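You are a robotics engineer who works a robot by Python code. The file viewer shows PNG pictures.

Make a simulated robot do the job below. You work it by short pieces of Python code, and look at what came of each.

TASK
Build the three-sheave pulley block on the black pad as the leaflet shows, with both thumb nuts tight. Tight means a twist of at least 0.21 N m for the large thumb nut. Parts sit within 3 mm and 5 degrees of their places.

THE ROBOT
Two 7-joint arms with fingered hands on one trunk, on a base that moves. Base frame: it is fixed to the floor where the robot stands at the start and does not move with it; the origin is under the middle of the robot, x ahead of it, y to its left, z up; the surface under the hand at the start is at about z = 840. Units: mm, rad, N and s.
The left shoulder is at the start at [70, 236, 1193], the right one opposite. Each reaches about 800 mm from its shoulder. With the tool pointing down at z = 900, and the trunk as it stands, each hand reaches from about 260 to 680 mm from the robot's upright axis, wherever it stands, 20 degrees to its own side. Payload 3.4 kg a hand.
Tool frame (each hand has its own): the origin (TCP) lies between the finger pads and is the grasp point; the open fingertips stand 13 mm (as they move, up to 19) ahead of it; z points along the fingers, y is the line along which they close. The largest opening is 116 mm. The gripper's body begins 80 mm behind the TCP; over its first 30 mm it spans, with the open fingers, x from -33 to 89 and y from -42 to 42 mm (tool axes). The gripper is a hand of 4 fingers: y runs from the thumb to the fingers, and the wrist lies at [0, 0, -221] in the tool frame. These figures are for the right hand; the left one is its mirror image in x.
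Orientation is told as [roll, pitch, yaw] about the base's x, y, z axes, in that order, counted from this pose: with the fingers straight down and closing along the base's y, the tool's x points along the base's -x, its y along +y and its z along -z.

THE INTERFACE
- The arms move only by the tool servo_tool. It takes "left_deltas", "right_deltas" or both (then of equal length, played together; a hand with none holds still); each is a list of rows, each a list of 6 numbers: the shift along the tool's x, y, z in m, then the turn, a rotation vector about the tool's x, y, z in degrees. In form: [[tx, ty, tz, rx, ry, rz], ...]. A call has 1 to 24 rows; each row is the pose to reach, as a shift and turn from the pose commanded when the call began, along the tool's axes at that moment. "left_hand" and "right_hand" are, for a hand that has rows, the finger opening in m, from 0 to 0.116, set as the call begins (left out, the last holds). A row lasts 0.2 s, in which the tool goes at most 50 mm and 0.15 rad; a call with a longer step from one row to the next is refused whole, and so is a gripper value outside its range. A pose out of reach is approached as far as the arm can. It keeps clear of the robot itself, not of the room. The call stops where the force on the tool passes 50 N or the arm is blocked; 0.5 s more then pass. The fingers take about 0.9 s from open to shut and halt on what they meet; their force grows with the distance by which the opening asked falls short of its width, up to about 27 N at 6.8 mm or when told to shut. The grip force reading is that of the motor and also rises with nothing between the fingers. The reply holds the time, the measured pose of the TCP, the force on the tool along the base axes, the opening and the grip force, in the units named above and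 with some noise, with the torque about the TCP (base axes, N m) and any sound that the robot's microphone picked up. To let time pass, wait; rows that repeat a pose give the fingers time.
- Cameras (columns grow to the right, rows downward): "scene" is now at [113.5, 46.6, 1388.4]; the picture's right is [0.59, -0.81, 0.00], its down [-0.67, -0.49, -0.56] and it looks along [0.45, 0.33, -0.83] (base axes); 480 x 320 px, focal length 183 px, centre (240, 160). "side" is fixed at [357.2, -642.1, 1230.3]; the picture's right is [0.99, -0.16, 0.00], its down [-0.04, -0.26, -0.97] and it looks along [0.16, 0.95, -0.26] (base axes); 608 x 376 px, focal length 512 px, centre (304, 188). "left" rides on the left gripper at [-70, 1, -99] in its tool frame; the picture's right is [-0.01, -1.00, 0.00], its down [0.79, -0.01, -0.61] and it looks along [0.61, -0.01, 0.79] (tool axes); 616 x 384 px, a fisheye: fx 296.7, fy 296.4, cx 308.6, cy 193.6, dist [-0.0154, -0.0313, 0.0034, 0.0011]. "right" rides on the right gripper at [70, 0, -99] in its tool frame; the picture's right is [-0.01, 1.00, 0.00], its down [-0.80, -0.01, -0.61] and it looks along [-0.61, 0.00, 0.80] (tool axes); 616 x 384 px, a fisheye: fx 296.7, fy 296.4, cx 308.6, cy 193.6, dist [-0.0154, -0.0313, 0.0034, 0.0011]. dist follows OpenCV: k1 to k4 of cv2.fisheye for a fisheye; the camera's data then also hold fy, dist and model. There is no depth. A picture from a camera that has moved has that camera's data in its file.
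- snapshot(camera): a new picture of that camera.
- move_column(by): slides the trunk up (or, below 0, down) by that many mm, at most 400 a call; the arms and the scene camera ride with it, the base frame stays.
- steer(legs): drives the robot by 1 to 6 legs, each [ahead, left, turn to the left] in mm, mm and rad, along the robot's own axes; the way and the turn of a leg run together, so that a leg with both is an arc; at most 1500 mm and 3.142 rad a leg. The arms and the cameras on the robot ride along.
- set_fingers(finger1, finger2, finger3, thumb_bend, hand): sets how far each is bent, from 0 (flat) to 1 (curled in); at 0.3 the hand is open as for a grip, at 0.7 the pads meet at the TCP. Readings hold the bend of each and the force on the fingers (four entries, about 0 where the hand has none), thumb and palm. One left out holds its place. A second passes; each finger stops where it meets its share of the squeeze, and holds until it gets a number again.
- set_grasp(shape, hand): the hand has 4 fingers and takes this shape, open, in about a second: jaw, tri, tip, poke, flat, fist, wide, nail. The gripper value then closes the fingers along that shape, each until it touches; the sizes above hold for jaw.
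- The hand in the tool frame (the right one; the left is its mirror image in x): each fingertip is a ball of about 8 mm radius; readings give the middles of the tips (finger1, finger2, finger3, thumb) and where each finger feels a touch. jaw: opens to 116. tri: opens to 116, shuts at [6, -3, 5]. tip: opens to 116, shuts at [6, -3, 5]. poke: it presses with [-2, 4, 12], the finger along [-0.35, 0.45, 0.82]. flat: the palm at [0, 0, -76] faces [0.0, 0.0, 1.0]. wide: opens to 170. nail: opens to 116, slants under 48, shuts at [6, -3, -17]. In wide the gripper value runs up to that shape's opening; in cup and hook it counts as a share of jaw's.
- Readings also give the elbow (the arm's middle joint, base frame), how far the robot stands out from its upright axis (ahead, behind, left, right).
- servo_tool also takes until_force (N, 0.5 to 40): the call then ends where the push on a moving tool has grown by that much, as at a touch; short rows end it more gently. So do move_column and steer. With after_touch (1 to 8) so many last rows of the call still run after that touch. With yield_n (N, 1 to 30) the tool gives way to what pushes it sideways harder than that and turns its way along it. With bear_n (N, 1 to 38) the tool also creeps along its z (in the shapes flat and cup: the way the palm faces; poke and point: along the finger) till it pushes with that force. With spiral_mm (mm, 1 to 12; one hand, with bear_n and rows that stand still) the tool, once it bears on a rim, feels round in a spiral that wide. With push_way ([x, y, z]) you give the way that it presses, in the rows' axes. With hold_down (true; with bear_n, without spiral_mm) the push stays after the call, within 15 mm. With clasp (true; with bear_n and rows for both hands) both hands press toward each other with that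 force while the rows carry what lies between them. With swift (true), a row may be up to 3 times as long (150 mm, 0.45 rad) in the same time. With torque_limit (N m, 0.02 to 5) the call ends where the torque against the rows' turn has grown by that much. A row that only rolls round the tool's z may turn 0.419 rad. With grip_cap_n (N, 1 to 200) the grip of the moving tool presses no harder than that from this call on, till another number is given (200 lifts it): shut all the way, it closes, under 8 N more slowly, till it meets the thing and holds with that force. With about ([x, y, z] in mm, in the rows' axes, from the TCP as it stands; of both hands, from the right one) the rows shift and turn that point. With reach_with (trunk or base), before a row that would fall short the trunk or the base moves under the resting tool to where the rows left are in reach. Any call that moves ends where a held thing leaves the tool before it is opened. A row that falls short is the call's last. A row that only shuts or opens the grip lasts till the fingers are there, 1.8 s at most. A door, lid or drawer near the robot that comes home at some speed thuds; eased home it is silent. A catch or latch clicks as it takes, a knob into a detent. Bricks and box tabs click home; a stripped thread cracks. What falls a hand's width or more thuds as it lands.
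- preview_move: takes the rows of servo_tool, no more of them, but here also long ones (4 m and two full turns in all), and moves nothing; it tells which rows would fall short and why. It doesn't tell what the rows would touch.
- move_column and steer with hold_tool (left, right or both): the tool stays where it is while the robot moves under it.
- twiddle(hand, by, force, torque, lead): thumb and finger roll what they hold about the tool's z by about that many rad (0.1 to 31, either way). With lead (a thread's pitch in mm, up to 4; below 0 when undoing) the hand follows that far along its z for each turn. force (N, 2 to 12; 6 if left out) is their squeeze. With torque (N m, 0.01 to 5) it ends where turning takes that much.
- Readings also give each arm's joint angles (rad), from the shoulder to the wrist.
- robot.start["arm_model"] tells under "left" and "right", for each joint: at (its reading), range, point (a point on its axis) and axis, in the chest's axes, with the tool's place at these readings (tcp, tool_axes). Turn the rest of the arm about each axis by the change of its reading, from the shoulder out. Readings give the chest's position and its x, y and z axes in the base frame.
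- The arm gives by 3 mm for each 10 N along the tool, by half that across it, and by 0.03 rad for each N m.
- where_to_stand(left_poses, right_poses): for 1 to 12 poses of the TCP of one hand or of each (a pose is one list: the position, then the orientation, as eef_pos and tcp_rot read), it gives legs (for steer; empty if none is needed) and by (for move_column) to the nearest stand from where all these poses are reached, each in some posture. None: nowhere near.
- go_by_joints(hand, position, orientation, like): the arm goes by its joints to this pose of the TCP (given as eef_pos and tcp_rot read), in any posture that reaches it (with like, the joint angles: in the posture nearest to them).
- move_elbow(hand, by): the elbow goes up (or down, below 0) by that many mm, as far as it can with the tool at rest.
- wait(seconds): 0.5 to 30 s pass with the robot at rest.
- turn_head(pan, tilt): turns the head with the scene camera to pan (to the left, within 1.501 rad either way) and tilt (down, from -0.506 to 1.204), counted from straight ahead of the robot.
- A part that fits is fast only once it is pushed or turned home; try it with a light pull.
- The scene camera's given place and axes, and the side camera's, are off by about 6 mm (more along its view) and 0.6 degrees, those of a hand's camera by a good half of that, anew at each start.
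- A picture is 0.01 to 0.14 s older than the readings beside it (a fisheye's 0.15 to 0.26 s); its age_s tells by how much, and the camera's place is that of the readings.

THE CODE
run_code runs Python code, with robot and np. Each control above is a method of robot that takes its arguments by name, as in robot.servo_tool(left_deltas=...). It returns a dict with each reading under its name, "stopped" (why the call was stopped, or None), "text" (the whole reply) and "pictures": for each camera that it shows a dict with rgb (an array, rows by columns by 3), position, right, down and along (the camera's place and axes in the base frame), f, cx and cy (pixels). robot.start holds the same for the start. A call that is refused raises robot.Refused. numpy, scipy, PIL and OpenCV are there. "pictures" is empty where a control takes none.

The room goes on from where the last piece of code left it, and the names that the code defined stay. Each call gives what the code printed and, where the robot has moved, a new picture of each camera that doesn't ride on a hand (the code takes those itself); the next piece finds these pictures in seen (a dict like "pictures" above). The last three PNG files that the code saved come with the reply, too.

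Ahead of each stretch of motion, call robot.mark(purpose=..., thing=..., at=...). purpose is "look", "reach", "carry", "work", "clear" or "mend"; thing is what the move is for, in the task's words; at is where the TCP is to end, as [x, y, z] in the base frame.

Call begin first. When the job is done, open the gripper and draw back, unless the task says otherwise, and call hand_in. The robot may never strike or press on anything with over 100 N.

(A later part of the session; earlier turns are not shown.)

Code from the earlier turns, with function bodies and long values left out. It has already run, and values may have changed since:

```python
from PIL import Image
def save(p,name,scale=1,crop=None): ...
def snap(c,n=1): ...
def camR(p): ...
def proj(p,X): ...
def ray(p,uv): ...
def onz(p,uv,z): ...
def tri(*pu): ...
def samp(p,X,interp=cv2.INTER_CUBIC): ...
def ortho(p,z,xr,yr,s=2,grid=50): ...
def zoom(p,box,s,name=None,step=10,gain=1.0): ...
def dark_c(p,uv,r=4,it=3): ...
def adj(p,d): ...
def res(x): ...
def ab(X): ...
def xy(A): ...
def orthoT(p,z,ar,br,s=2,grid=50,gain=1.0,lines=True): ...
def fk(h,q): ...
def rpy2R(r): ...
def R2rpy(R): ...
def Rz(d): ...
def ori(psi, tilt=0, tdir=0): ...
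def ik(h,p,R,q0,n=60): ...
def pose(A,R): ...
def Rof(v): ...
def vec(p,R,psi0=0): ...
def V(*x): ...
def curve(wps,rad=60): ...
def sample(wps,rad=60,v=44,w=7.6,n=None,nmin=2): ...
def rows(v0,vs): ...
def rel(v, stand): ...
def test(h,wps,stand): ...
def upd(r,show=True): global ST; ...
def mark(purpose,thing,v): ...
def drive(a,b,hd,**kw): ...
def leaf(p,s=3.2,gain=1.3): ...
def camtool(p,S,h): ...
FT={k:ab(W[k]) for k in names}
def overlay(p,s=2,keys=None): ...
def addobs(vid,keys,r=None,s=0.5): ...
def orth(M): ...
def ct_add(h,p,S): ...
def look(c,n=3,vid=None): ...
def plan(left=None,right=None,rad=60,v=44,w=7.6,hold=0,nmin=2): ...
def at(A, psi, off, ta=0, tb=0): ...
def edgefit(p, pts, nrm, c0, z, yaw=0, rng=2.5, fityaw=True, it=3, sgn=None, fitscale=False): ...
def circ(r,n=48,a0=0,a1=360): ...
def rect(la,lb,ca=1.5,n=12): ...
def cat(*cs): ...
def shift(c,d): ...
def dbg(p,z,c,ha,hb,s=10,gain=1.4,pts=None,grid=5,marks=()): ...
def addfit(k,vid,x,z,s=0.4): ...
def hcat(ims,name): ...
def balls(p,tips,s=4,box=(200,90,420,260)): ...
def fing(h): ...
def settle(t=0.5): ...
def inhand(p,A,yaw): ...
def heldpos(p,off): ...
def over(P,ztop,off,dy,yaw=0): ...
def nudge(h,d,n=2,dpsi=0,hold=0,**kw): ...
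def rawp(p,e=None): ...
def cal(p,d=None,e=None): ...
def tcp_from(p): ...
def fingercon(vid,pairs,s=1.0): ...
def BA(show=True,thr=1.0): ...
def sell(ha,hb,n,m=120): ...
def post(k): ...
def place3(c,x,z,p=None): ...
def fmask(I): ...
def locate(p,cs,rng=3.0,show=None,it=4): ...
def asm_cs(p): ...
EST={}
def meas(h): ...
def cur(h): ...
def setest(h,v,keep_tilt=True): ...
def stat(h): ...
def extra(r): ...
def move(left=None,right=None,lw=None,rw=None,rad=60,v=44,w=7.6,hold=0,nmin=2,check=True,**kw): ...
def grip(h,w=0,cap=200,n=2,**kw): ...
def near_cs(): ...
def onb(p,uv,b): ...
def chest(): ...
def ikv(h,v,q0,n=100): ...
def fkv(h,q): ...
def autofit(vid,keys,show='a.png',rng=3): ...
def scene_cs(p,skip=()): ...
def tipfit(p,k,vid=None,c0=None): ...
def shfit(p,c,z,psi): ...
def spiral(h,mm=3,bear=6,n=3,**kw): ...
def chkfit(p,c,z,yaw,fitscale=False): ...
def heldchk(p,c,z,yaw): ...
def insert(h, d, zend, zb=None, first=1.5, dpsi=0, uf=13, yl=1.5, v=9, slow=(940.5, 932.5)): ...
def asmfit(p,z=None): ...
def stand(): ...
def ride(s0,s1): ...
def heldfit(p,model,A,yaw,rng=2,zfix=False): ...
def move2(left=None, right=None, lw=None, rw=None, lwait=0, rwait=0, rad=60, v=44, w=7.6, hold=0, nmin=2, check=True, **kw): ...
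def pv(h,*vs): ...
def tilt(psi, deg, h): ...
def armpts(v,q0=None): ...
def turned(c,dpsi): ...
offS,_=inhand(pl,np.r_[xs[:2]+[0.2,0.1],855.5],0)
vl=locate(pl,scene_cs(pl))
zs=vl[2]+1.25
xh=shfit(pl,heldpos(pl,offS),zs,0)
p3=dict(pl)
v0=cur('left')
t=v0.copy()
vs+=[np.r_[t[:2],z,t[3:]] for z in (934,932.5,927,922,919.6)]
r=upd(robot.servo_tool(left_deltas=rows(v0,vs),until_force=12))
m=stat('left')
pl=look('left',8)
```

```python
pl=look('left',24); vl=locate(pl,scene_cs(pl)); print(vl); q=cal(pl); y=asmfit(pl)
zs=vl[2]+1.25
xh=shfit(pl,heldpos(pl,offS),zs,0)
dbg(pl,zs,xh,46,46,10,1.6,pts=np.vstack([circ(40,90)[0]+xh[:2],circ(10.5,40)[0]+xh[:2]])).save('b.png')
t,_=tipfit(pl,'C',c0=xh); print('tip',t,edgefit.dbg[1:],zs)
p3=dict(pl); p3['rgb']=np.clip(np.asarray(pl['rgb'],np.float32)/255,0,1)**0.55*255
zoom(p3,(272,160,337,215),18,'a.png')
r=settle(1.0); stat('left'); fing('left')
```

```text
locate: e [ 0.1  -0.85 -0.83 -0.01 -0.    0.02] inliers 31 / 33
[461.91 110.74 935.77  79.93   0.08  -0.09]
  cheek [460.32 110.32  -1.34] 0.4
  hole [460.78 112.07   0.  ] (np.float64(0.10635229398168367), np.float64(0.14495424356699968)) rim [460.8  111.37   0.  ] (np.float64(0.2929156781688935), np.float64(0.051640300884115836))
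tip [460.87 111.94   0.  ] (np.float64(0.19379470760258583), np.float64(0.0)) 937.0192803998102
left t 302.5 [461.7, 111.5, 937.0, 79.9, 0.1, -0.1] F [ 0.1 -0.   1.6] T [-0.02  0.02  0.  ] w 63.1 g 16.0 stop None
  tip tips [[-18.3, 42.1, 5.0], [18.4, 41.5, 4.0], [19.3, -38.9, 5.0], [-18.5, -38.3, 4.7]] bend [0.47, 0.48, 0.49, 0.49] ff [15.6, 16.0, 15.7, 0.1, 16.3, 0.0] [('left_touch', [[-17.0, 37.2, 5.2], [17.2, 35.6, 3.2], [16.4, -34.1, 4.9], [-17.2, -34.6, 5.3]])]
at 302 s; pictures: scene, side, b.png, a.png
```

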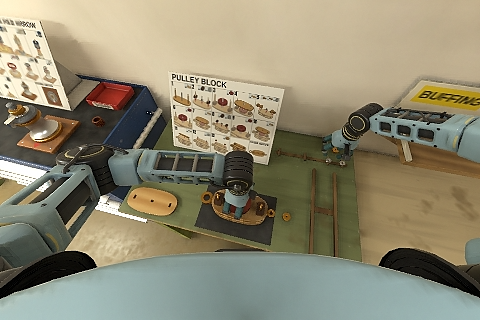

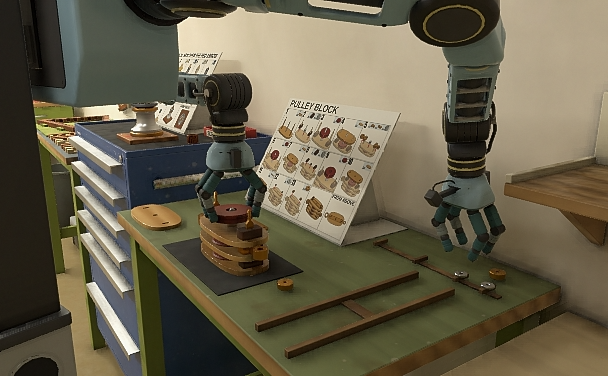

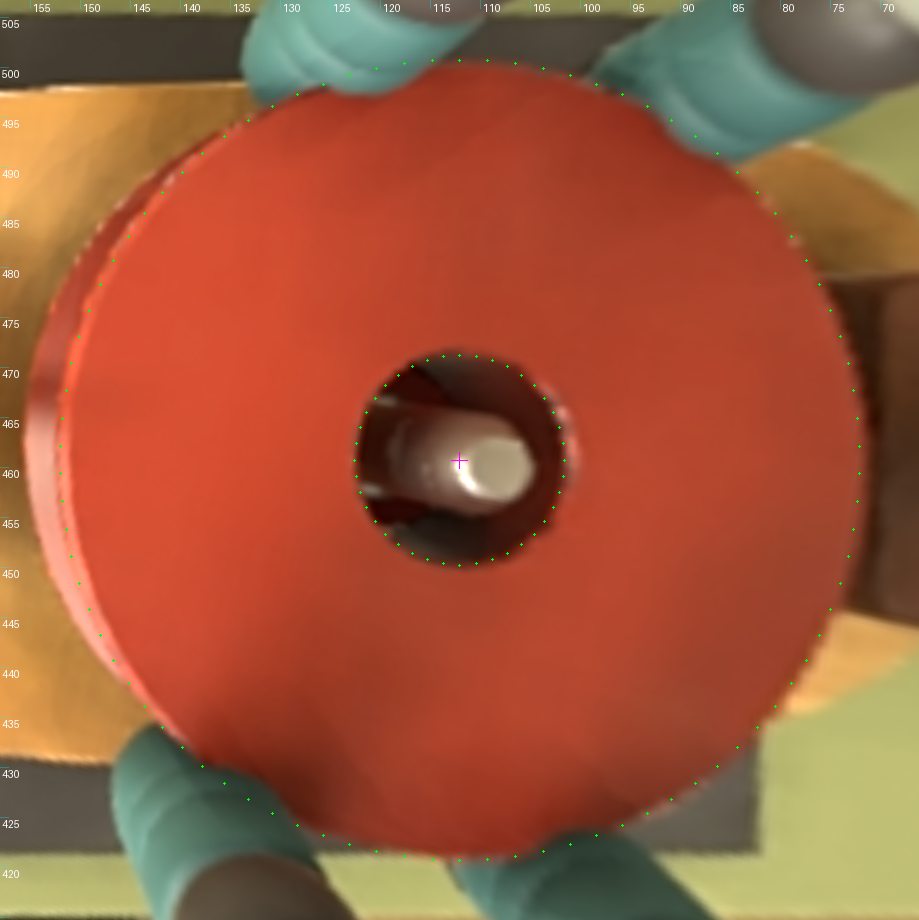

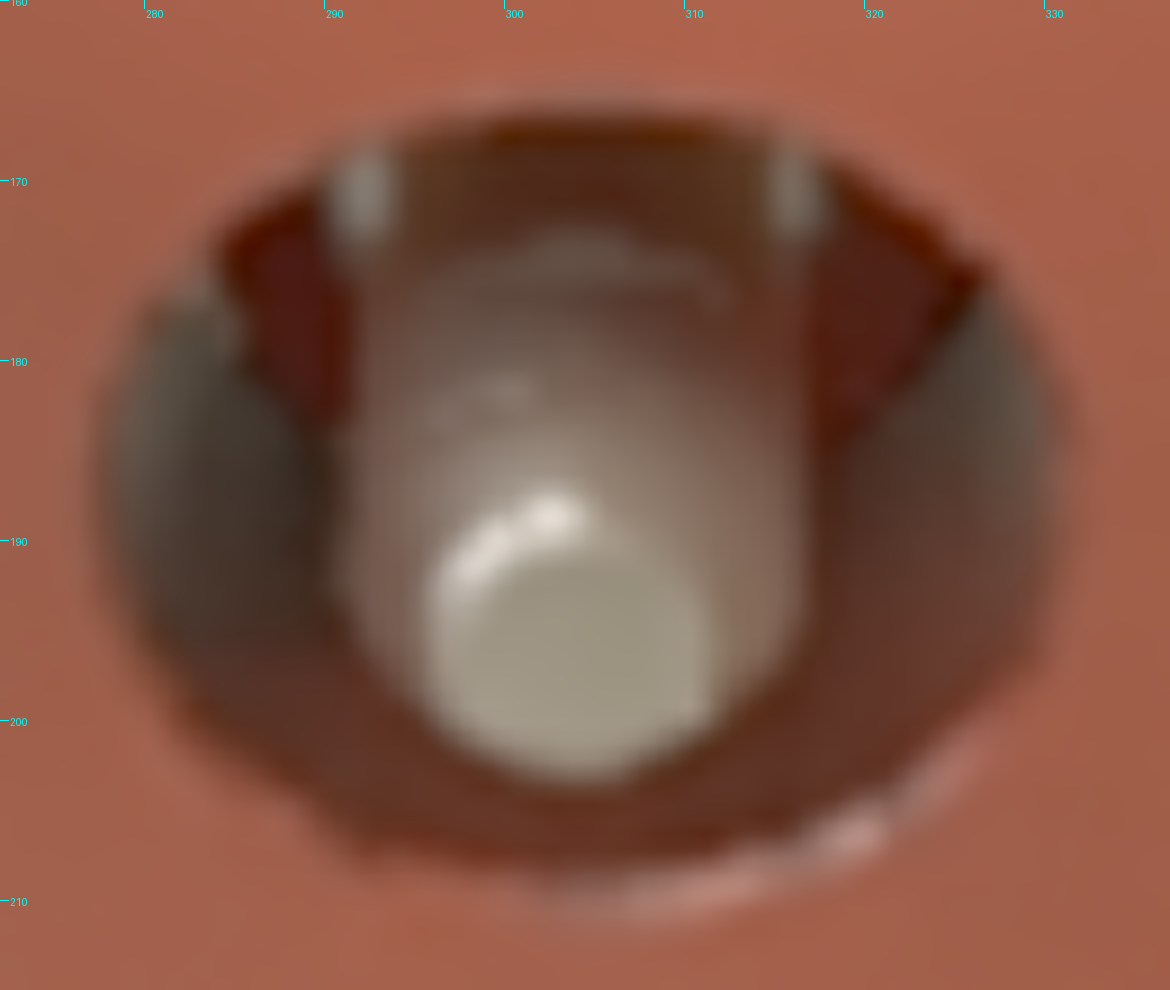

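```python
from scipy.optimize import least_squares
def sheave6(p,c,z):
    q=cal(p); x=edgefit(p,*circ(39.8,180),c,z,fityaw=False,fitscale=True,rng=1.6); E=edgefit.dbg[0]
    uv=proj(q,xy(np.c_[E,np.full(len(E),z)])); an=np.degrees(np.arctan2(E[:,1]-x[1],E[:,0]-x[0]))
    return x,E,an
x,E,an=sheave6(pl,xh,zs); rr=np.linalg.norm(E-x[:2],axis=1)
print(x); print([(int(a_),round(r_,1)) for a_,r_ in zip(an[::5],rr[::5])])
U=np.array([[283.9,175],[285.5,179.3],[288,182],[290.5,184.2],[326.3,175.7],[323,180.2],[320,183],[317.5,185]])-0.5
for zz in (921.0,921.5,922):
    P=ab(onz(q,U,zz))[:,:2]
    s=least_squares(lambda c:np.linalg.norm(P-c[:2],axis=1)-c[2],[461,112,10]); s2=least_squares(lambda c:np.linalg.norm(P-c[:2],axis=1)-9.9,[461,112]); print(zz,s.x,s2.x)
U=np.array([[292.0,171],[316,171]])-0.5; P=ab(onz(q,U,921.3))[:,:2]; print('bush hole chamfer glints',P,P.mean(0),np.linalg.norm(P[0]-P[1]))
print('tip face',ab(onz(q,np.array([[303.8,196.7],[304,203.3],[304,190.3],[296.6,197],[311.4,197]])-0.5,941.4)))
```

```text
[460.8  111.39   0.  ]
[(0, np.float64(39.9)), (10, np.float64(40.3)), (20, np.float64(40.0)), (30, np.float64(40.3)), (40, np.float64(40.8)), (50, np.float64(40.9)), (60, np.float64(41.1)), (70, np.float64(40.9)), (79, np.float64(41.0)), (89, np.float64(39.7)), (99, np.float64(39.6)), (109, np.float64(39.6)), (119, np.float64(39.6)), (129, np.float64(40.4)), (139, np.float64(40.0)), (149, np.float64(38.8)), (159, np.float64(39.9)), (169, np.float64(40.1)), (179, np.float64(39.7)), (-170, np.float64(39.7)), (-160, np.float64(39.4)), (-150, np.float64(39.5)), (-140, np.float64(40.0)), (-130, np.float64(40.0)), (-120, np.float64(39.9)), (-110, np.float64(40.0)), (-99, np.float64(40.3)), (-89, np.float64(40.0)), (-79, np.float64(39.9)), (-69, np.float64(39.8)),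 (-59, np.float64(39.6)), (-49, np.float64(39.1)), (-39, np.float64(39.2)), (-29, np.float64(39.3)), (-19, np.float64(39.7)), (-9, np.float64(39.8))]
921.0 [460.37 110.6    9.85] [460.39 110.68]
921.5 [460.43 110.92   9.8 ] [460.47 111.07]
922 [460.5  111.23   9.76] [460.54 111.45]
bush hole chamfer glints [[454.81 111.39]
 [465.25 109.63]] [460.03 110.51] 10.590125407103596
tip face [[460.42 111.62 941.4 ]
 [459.92 108.4  941.4 ]
 [461.03 114.61 941.4 ]
 [457.66 111.93 941.4 ]
 [463.27 110.99 941.4 ]]
at 302 s; pictures: none, as the robot has not moved
```

```python
v0=cur('left'); print(v0); H=np.array([offS[0],offS[1],14.25]); B0=v0[:3]+ab(Rof(v0)@H)
seq=[(-0.15,-0.5,2.5,3.5),(-0.3,-1.3,2.6,7),(-0.3,-1.3,1.3,7),(-0.3,-1.3,0.1,7),(-0.3,-0.8,-0.4,7),(-0.3,-0.2,-0.9,7),(-0.3,0.4,-1.4,7),(-0.3,0.8,-1.9,5.5),(-0.3,0.7,-2.7,3),(-0.3,0.3,-4,0.5),(-0.3,0,-7,0),(-0.3,0,-11.5,0),(-0.3,0,-16.2,0)]
vs=[at(B0+s[:3],v0[3],H,v0[4],v0[5]+s[3]) for s in seq]
r=upd(robot.servo_tool(left_deltas=rows(v0,vs),until_force=14)); m=stat('left'); extra(r)
if r['stopped']: setest('left',m-[0,0,1.2,0,0,0],False)
else: EST['left']=vs[-1]
pl=look('left',8); Image.fromarray(np.clip(pl['rgb']*1.3,0,255).astype(np.uint8)).resize((1232,768),Image.LANCZOS).save('a.png')
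zoom(look('side',2),(170,170,300,290),7,'b.png',gain=1.3)
```

```text
[461.73 112.62 935.79  79.84   0.     0.  ]
left t 305.9 [462.2, 112.3, 921.5, 80.0, 0.0, 0.0] F [0.7 0.1 0.5] T [ 0.02 -0.02 -0.01] w 63.1 g 16.0 stop None
at 306 s; pictures: scene, side, a.png, b.png
```

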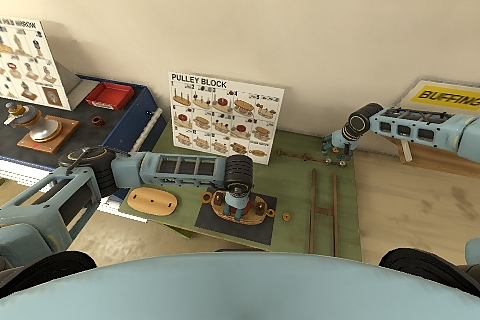

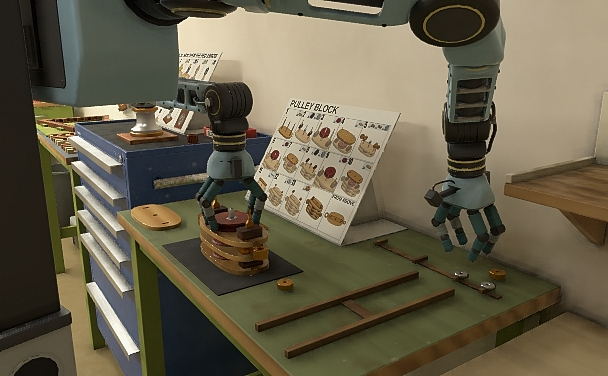

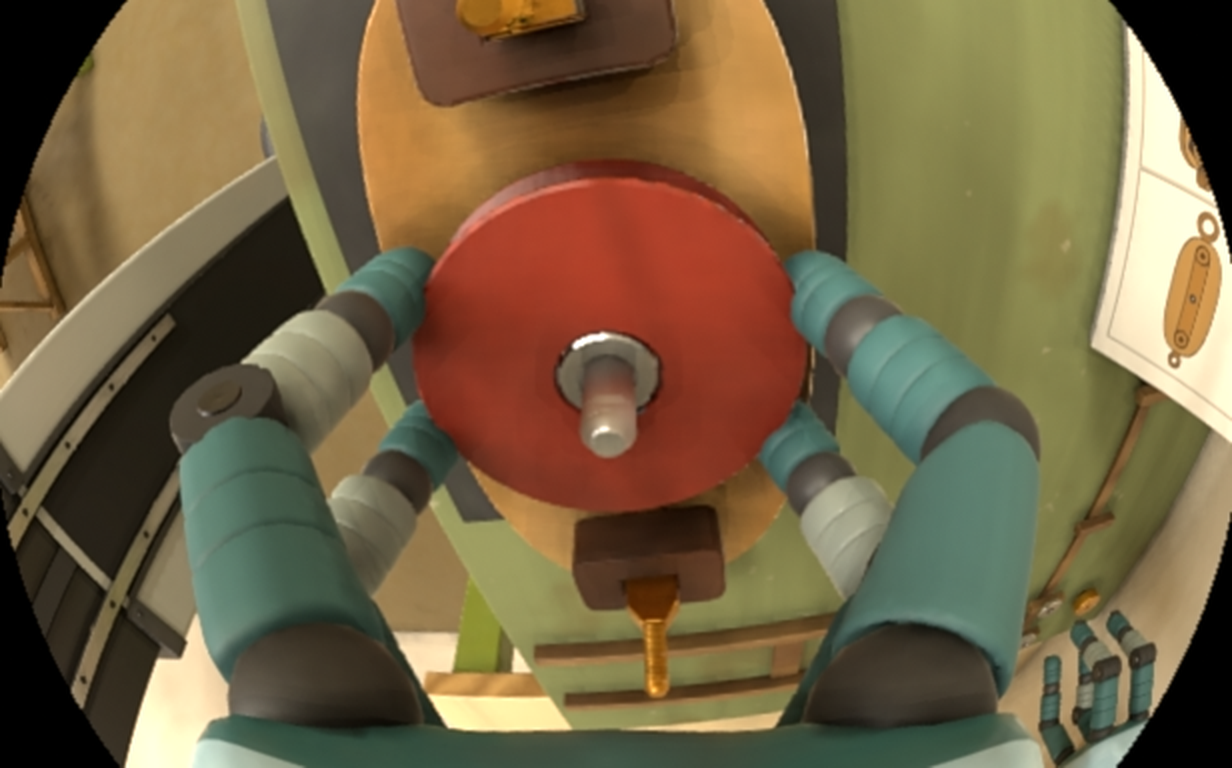

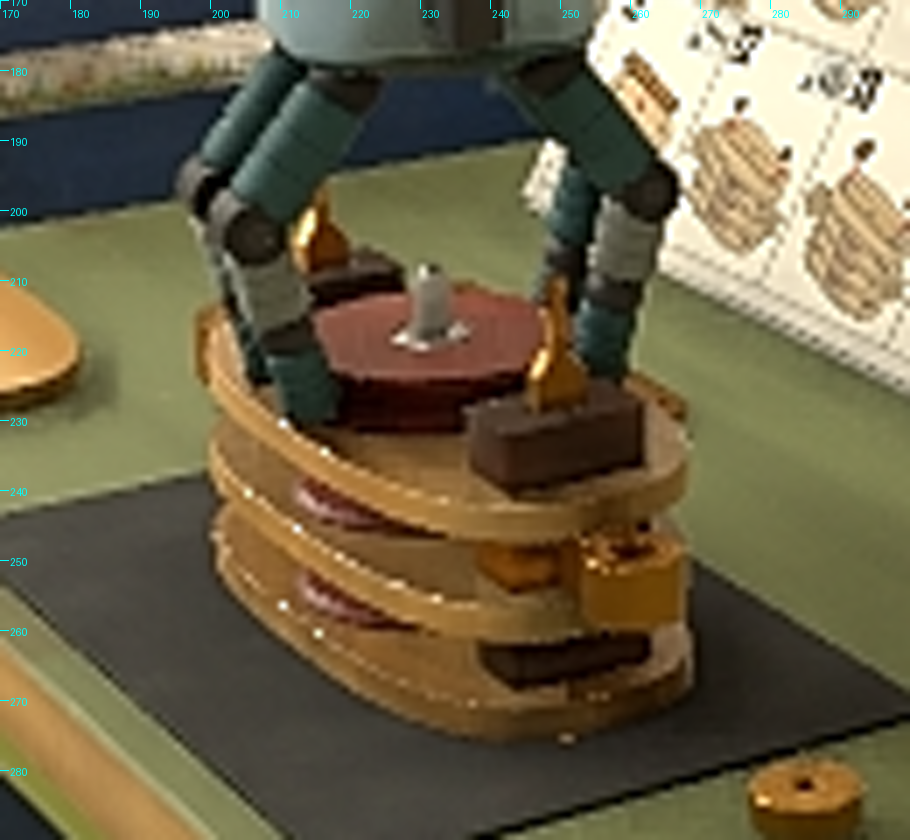

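```python
vl=locate(pl,scene_cs(pl)); print(vl); y=asmfit(pl); t,_=tipfit(pl,'C',c0=heldpos(pl,offS)); print('axle',t)
p=look('right',8); v=locate(p,scene_cs(p)); print(v,vec(*tcp_from(p),0))
for k in ('w1','w2'):
    x=edgefit(p,*circ(12,48),FT[k],855.3,fityaw=False,rng=2.5,it=4,fitscale=True); print(k,x,edgefit.dbg[1:])
    x2=edgefit(p,*circ(3.4,24),x,855.3,fityaw=False,rng=1.2,it=4,fitscale=True); print('  hole',x2,edgefit.dbg[1:])
orthoT(cal(p),855.3,(700,830),(-290,-90),6,10,1.4,lines=False).save('a.png')
zoom(look('side',10),(405,245,515,305),11,'b.png',gain=1.6)
```

```text
locate: e [-1.16  0.08 -1.81  0.01  0.01  0.02] inliers 29 / 38
[462.01 112.99 920.26  80.01  -0.     0.03]
  cheek [461.49 114.56  -0.13] 0.46
axle [461.43 114.82   0.  ]
  locate: e [-0.04 -0.12 -0.13 -0.    0.   -0.  ] inliers 14 / 16
[ 757.98 -197.84  902.25   -0.23    8.19   -0.02] [ 757.98 -197.84  902.25   -0.23    8.19   -0.02]
w1 [ 742.47 -201.28    0.  ] (np.float64(0.09117354412761929), np.float64(-1.0629438974086474))
  hole [ 742.63 -201.3     0.  ] (np.float64(0.010205016357653475), np.float64(0.11873462324518676))
w2 [ 742.5  -256.25    0.  ] (np.float64(0.09368237989759026), np.float64(-0.9650437764760532))
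  hole [ 742.58 -256.27    0.  ] (np.float64(0.027324421132977613), np.float64(-0.018920781521102072))
at 306 s; pictures: a.png, b.png
```

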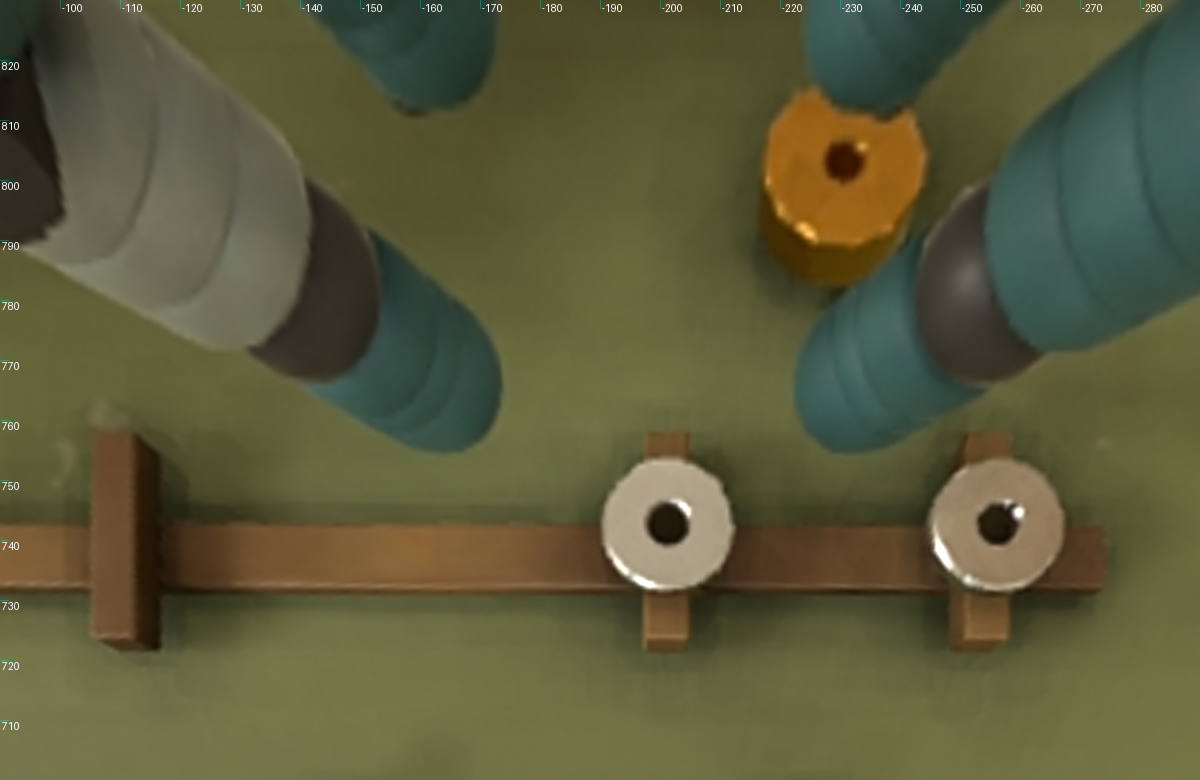

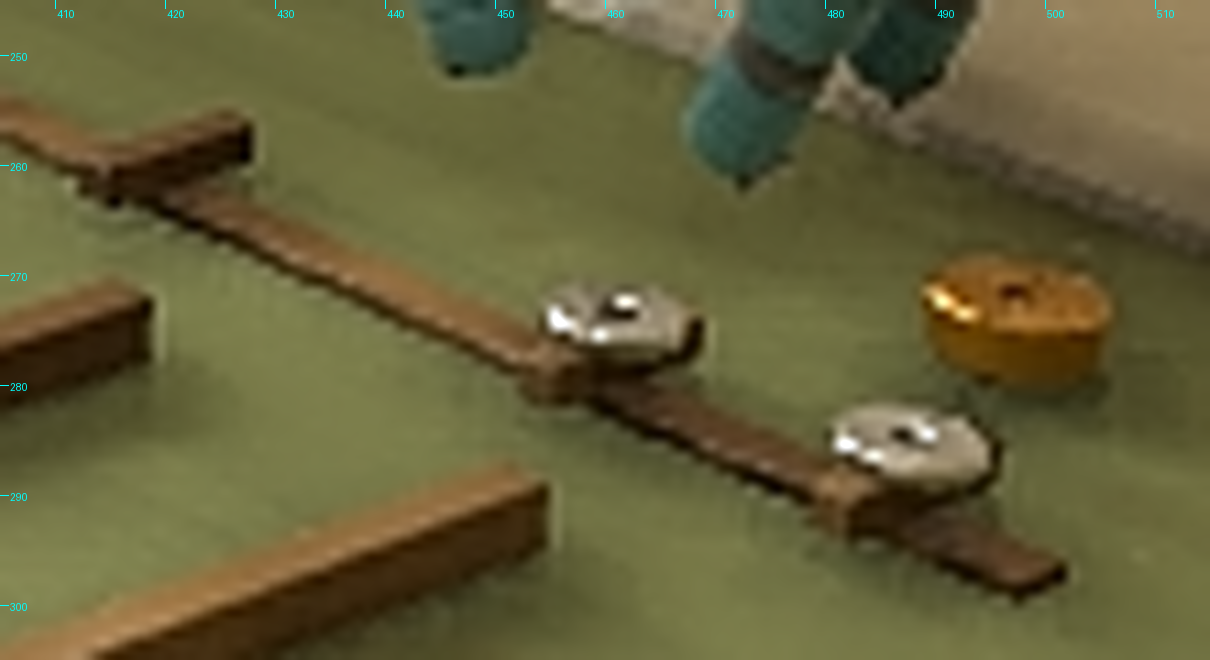

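```python
ASM=np.array([461.4,114.4,-0.2])
setest('left',(vl+cur('left'))/2); setest('right',v)
gW=at([742.5,-201.3,852.8],0,[19,0,4.5],8,0)
gC=V(415.6,444,852.8,90.15); hC=gC+[0,0,40,0,0,0]; c=cur('left')
mark('reach','cheek',hC)
r=move2(left=[V(c[0],c[1],1000,81),V(425,330,985,88),hC],right=[gW+[0,0,15,0,0,0],gW],lw=108,lwait=1,rad=45,hold=2)
pl=look('left',4); vl=locate(pl,scene_cs(pl),show='a.png'); print(vl); print(chkfit(pl,FT['Lc'],849.3,0.15))
p=look('right',5); v=locate(p,scene_cs(p),show='b.png'); print(v,vec(*tcp_from(p),0))
x=edgefit(p,*circ(11,48),FT['w1'],855.3,fityaw=False,rng=2.5,it=4,fitscale=True); print(x,edgefit.dbg[1:],inhand(p,np.r_[x[:2],852.5],0))
```

```text
left t 309.8 [413.9, 444.8, 891.8, 90.0, 0.3, -0.4] F [ 0.2  0.2 -0.2] T [ 0.   -0.01 -0.01] w 109.1 g 0.1 stop None
right t 309.8 [762.0, -201.9, 860.6, -0.1, 8.1, 0.0] F [0.3 0.1 0.9] T [0.01 0.03 0.  ] w 34.0 g 0.0 stop None
  locate: e [-0.58  1.04 -1.33  0.01 -0.    0.07] inliers 46 / 70
[414.19 446.09 890.98  90.05   0.34  -0.41]
  outline [416.13 435.61  -0.22] [ 0.1  -0.18] holes [416.08 435.84  -0.14] [ 0.1  -0.03]
(array([416.13, 435.61,  -0.22]), array([416.08, 435.84,  -0.14]))
  locate: e [0. 0. 0. 0. 0. 0.] inliers 0 / 0
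[ 761.91 -201.33  861.02   -0.05    8.08   -0.01] [ 761.91 -201.33  861.02   -0.05    8.08   -0.01]
[ 743.41 -201.37    0.  ] (np.float64(0.10130261357138229), np.float64(-0.1149847601981021)) (array([19.52, -0.06,  5.84]), np.float64(0.05305335474085382))
at 310 s; pictures: scene, side, a.png, b.png
```

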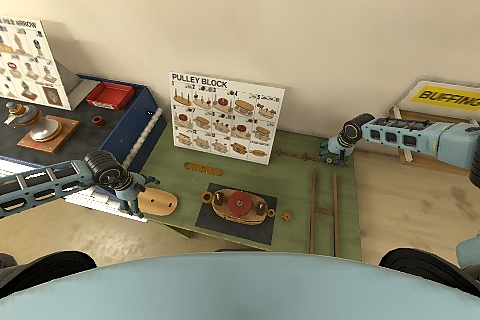

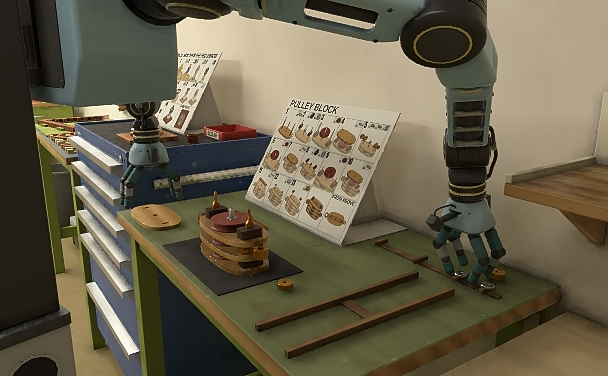

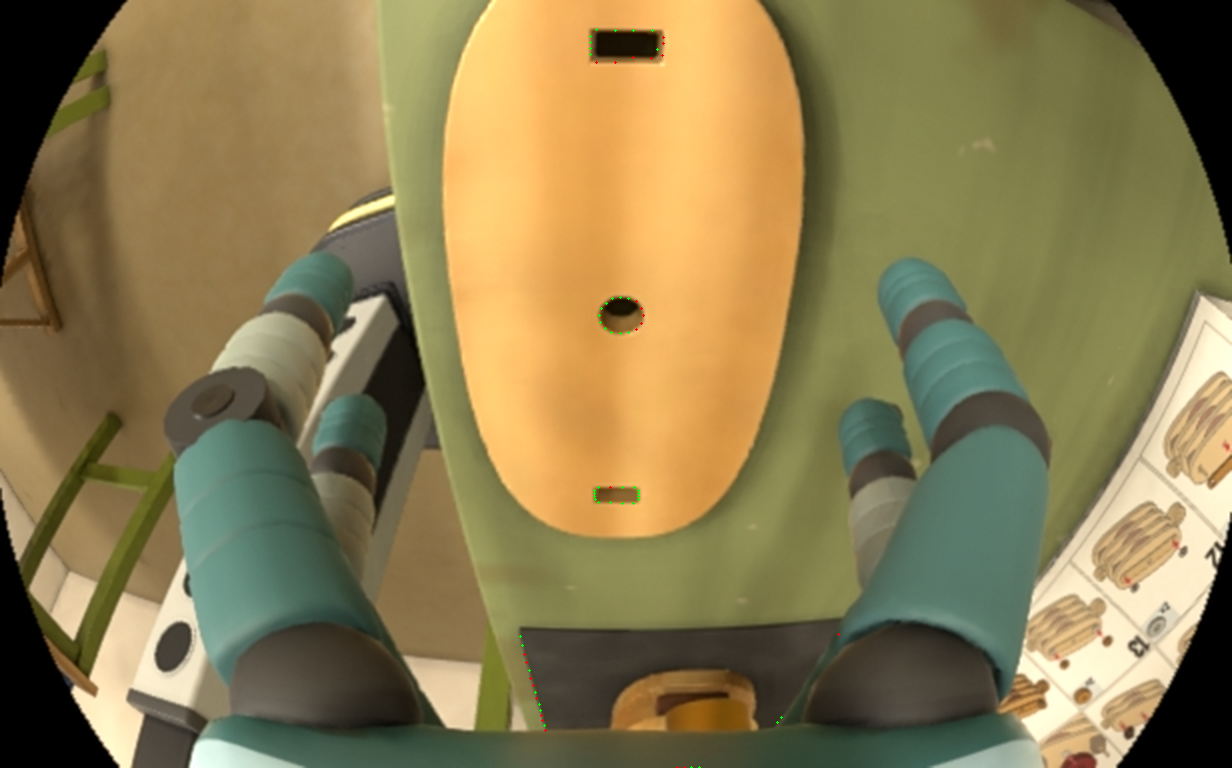

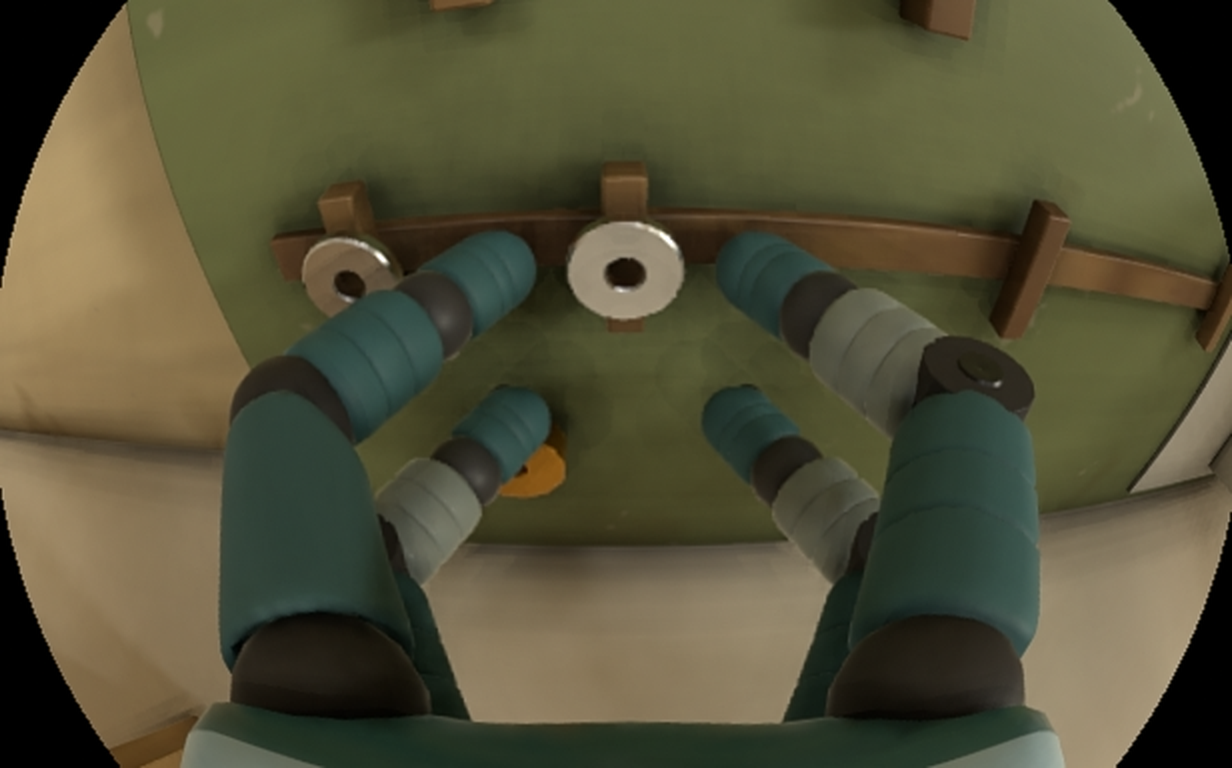

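```python
print('bench front',ab(onz(cal(pl),np.array([[203,150],[194,60]]),840)))
setest('left',vl); setest('right',v)
t=v+[-0.3,0,-1.2,0,0,0]
gC=V(416.0,444.3,852.9,89.9,0,0)
mark('reach','cheek',gC)
r=move2(left=[gC+[0,0,10,0,0,0],gC],right=[t,t],rw=0,v=12,hold=2,grip_cap_n=12)
fing('left'); fing('right')
pl=look('left',4); vl=locate(pl,scene_cs(pl),show='a.png'); print(vl); print(chkfit(pl,FT['Lc'],849.3,0.15))
p=look('right',4); Image.fromarray(np.clip(p['rgb']*1.3,0,255).astype(np.uint8)).resize((1232,768),Image.LANCZOS).save('b.png')
```

```text
bench front [[353.2  436.35 840.  ]
 [355.84 490.22 840.  ]]
left t 311.8 [417.7, 443.1, 853.5, 90.0, 0.3, -0.4] F [-0.3 -0.1 -0.3] T [-0.01 -0.   -0.01] w 109.1 g 0.1 stop None
right t 311.8 [761.0, -201.9, 860.2, -0.2, 8.0, -0.2] F [-0.2 -0.4  6. ] T [0.03 0.09 0.01] w 12.5 g 11.9 stop None
  tip tips [[-18.1, 62.3, 5.1], [18.8, 62.4, 5.5], [18.6, -62.0, 5.0], [-18.7, -61.1, 5.1]] bend [0.33, 0.33, 0.33, 0.32] ff [0.0, 0.0, 0.1, 0.0, 0.1, 0.0] []
  tip tips [[19.2, 16.5, 3.7], [-19.5, 6.2, 3.8], [-18.4, -4.7, 4.6], [18.5, -14.8, 4.2]] bend [0.64, 0.71, 0.72, 0.64] ff [11.8, 0.0, 0.0, 0.0, 10.4, 0.0] [('right_touch', [[20.2, 13.1, 5.7], None, None, [19.2, -10.6, 5.3]])]
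  locate: e [-0.02 -1.08  0.12 -0.01 -0.04 -0.01] inliers 44 / 69
[418.35 442.79 852.98  90.04   0.33  -0.37]
  outline [416.1  435.39  -0.17] [ 0.1  -0.28] holes [415.99 435.72  -0.08] [ 0.11 -0.05]
(array([416.1 , 435.39,  -0.17]), array([415.99, 435.72,  -0.08]))
at 312 s; pictures: scene, side, a.png, b.png
```

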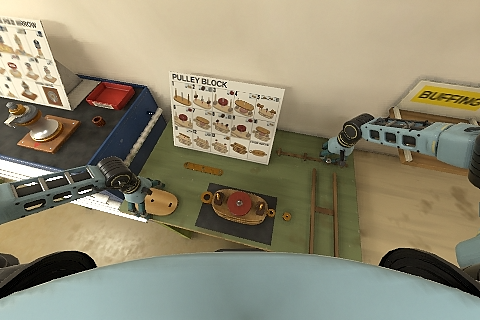

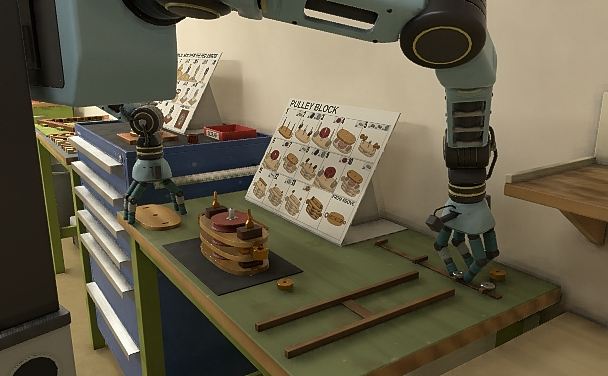

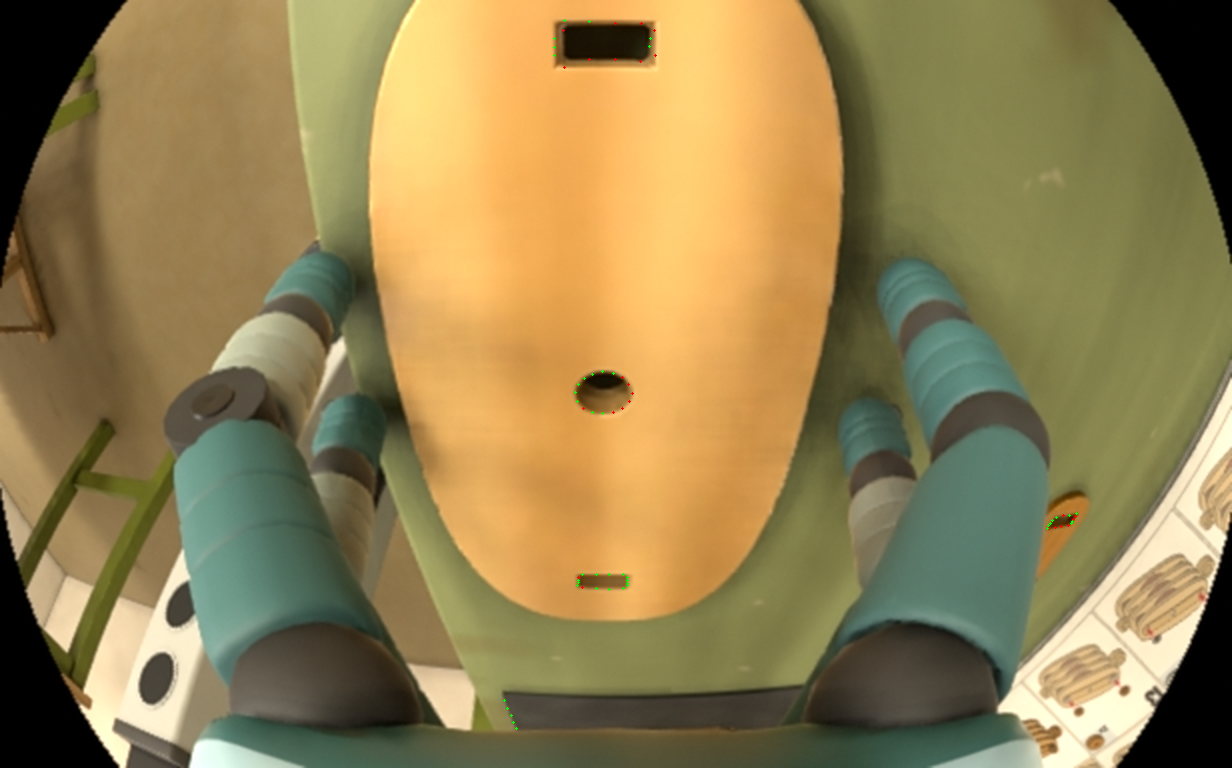

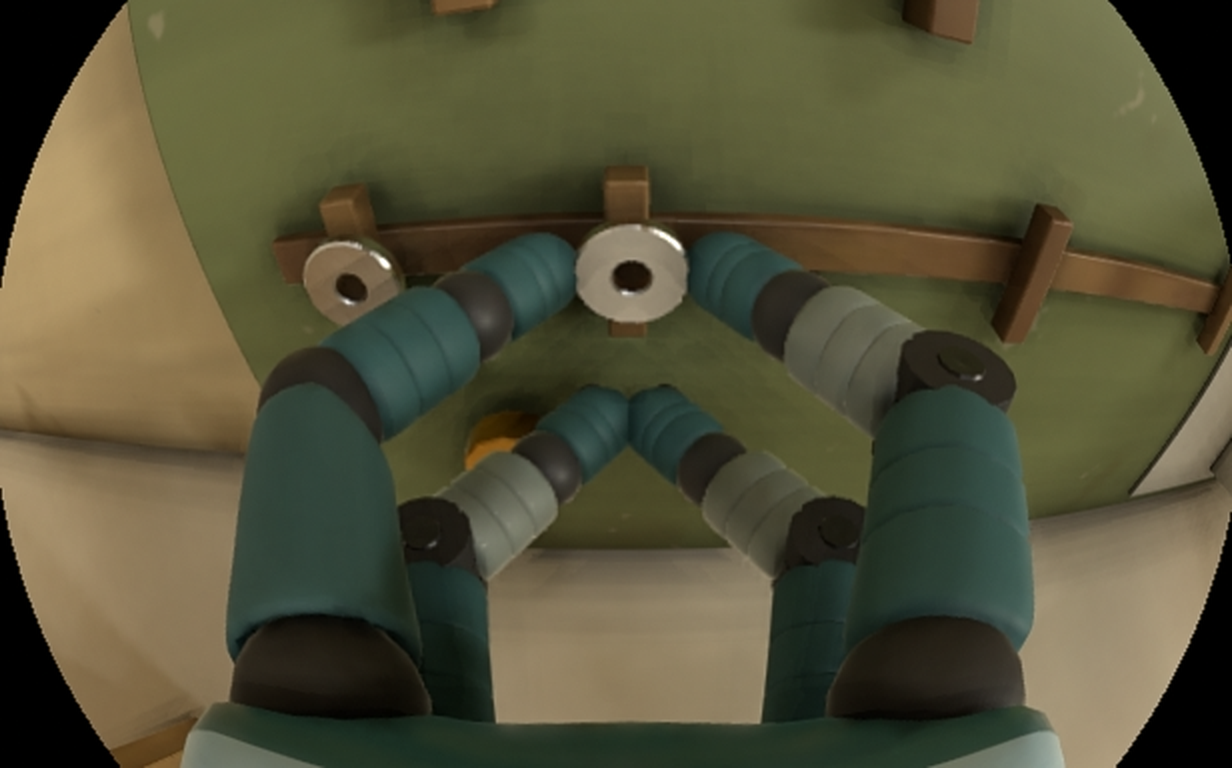

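```python
p['e']=np.zeros(6); x=edgefit(p,*circ(10.9,48),x,855.3,fityaw=False,rng=2.5,it=4,fitscale=True); offW,_=inhand(p,np.r_[x[:2],855.3],0); print(x,edgefit.dbg[1:],offW)
setest('left',vl)
t=V(416.1,443.8,852.1,89.9,0.1,-0.1); c=cur('right')
mark('reach','cheek',t)
vsL=[t]*5; vsR=[c+[0,0,dz,0,0,0] for dz in (2,6,14,26,40)]
r=upd(robot.servo_tool(left_deltas=rows(cur('left'),vsL),right_deltas=rows(c,vsR),left_hand=0,grip_cap_n=20)); extra(r)
EST['left']=t; EST['right']=vsR[-1]; stat('left'); stat('right'); fing('left'); fing('right')
pl=look('left',4); vl=locate(pl,scene_cs(pl,skip=('La','Lb','Lc')),show='a.png'); print(vl); xc,zc=heldchk(pl,FT['Lc'],849.3,0.0); print(xc,zc)
p=look('right',4); Image.fromarray(np.clip(p['rgb']*1.3,0,255).astype(np.uint8)).resize((1232,768),Image.LANCZOS).save('b.png')
```

```text
[ 742.41 -200.9     0.  ] (np.float64(0.11444683095204287), np.float64(-0.0022257231425488245)) [18.69  1.11  2.54]
['stopped in row 5 (right hand): the held thing left the tool; the commanded pose is now the measured one']
left t 313.1 [416.1, 443.2, 852.5, 90.0, 0.2, -0.3] F [-1.3  0.5  0.2] T [ 0.01 -0.    0.  ] w 89.8 g 2.9 stop stopped in row 5 (right hand): the held thing left the tool; the commanded pose is now the measured one
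right t 313.1 [761.2, -201.8, 867.9, -0.2, 8.1, -0.1] F [-0.4  0.3  0.1] T [-0.02  0.02  0.03] w 2.0 g 17.9 stop stopped in row 5 (right hand): the held thing left the tool; the commanded pose is now the measured one
  tip tips [[-19.2, 51.8, 4.0], [19.4, 52.5, 3.1], [18.7, -52.8, 5.0], [-18.0, -53.2, 4.7]] bend [0.39, 0.39, 0.39, 0.39] ff [1.3, 0.7, 0.5, 0.1, 0.8, 0.0] [('left_touch', [[-20.2, 51.0, 8.8], [19.5, 45.7, 5.5], [18.8, -45.6, 4.2], [-18.3, -47.5, 6.0]])]
  tip tips [[18.9, 6.0, 3.5], [-19.1, 7.3, 5.9], [-18.6, -6.3, 5.6], [17.7, -13.3, 5.2]] bend [0.71, 0.7, 0.7, 0.67] ff [0.0, 0.0, 0.0, 0.0, 0.1, 0.1] []
  locate: e [ 0.13  0.   -0.06  0.   -0.    0.  ] inliers 4 / 4
[416.39 444.07 851.75  90.04   0.23  -0.33]
  outline [415.7  436.46   0.05] [ 0.11 -0.39] holes [415.56 436.67   0.08] [0.1  0.01]
  outline [415.69 436.14   0.05] [ 0.1 -0.1] holes [415.57 436.43   0.08] [ 0.1 -0. ]
  outline [415.7  436.21   0.05] [ 0.11 -0.16] holes [415.57 436.47   0.08] [ 0.1  -0.01]
[415.64 436.34   0.07] 848.904396076846
at 313 s; pictures: scene, side, a.png, b.png
```

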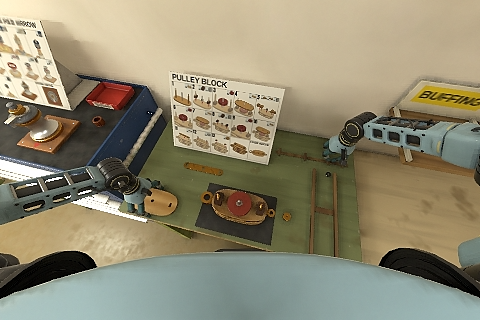

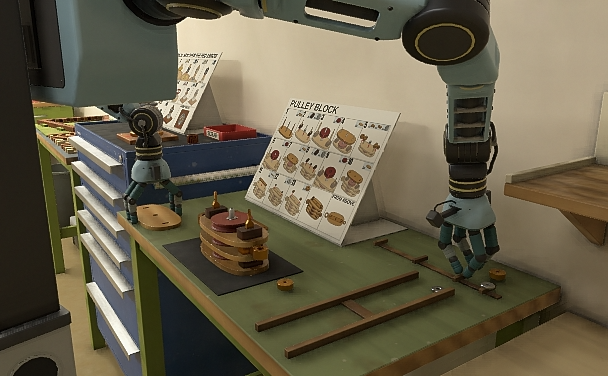

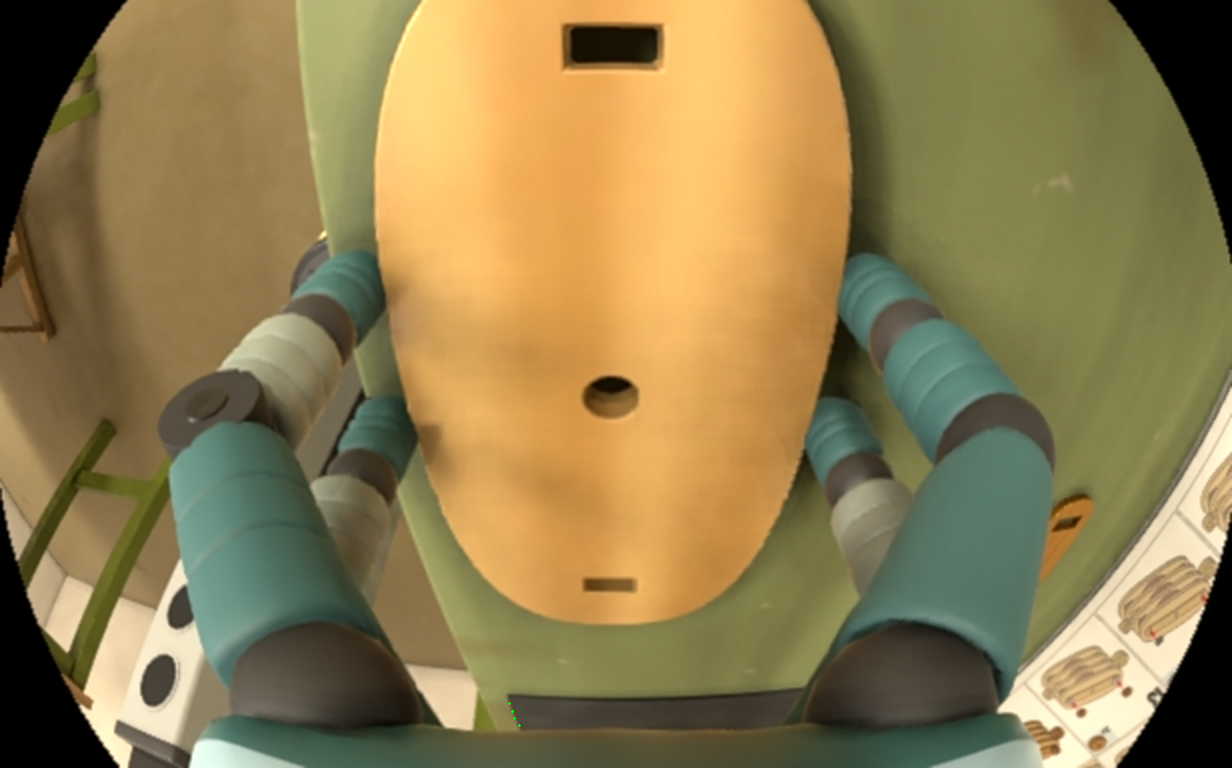

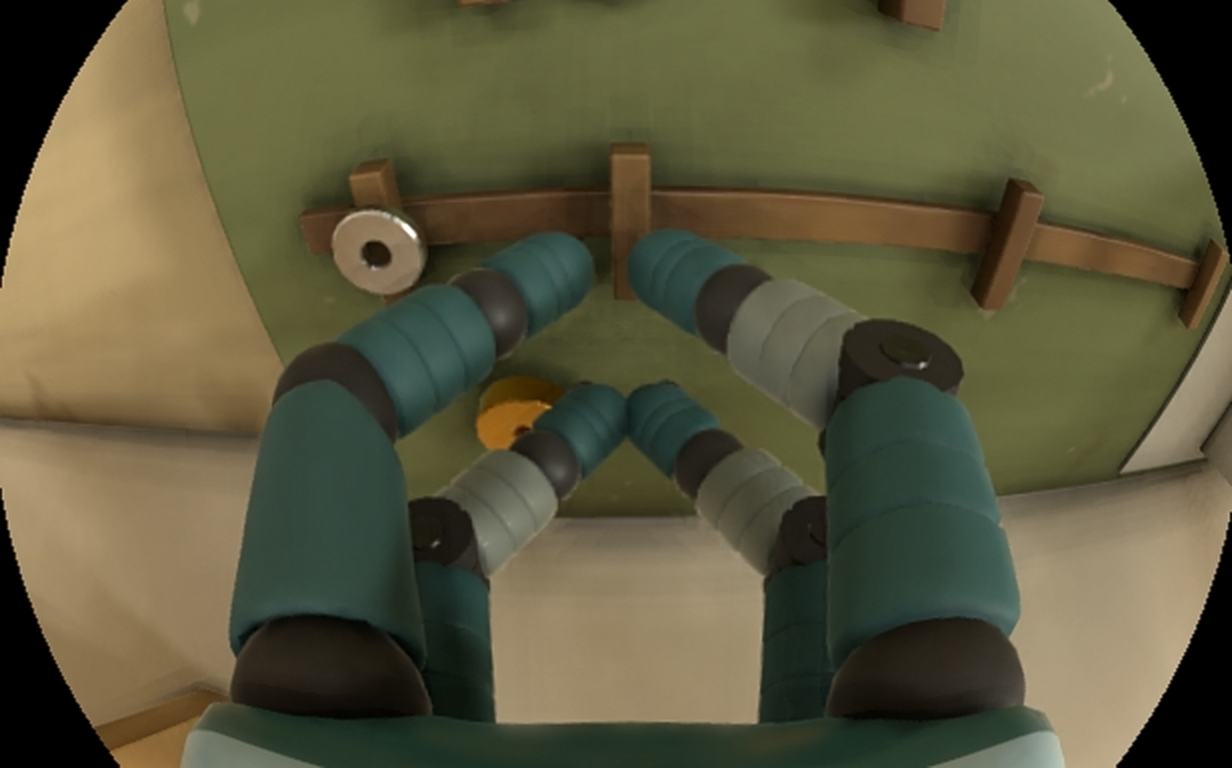

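```python
ps=look('scene',8); pd=look('side',8)
zoom(ps,(295,140,375,200),14,'a.png',gain=1.5); zoom(pd,(395,255,505,315),11,'b.png',gain=1.5)
print(r['text'][-400:])
```

```text
84, -2.094]
trunk travel left (down, up): [-826.0, 114.0]
robot x, y, heading: [133.7, 108.0, 0.678]
stands out: [551.0, 263.0, 557.0, 509.0]
chest position: [138.9, 109.2, 1319.3]
chest axes: [[0.7796, 0.6262, -0.0024], [-0.6262, 0.7796, 0.0], [0.0019, 0.0015, 1.0]]
head pan, tilt: [0.0, 1.052]
stopped in row 5 (right hand): the held thing left the tool; the commanded pose is now the measured one
at 313 s; pictures: a.png, b.png
```

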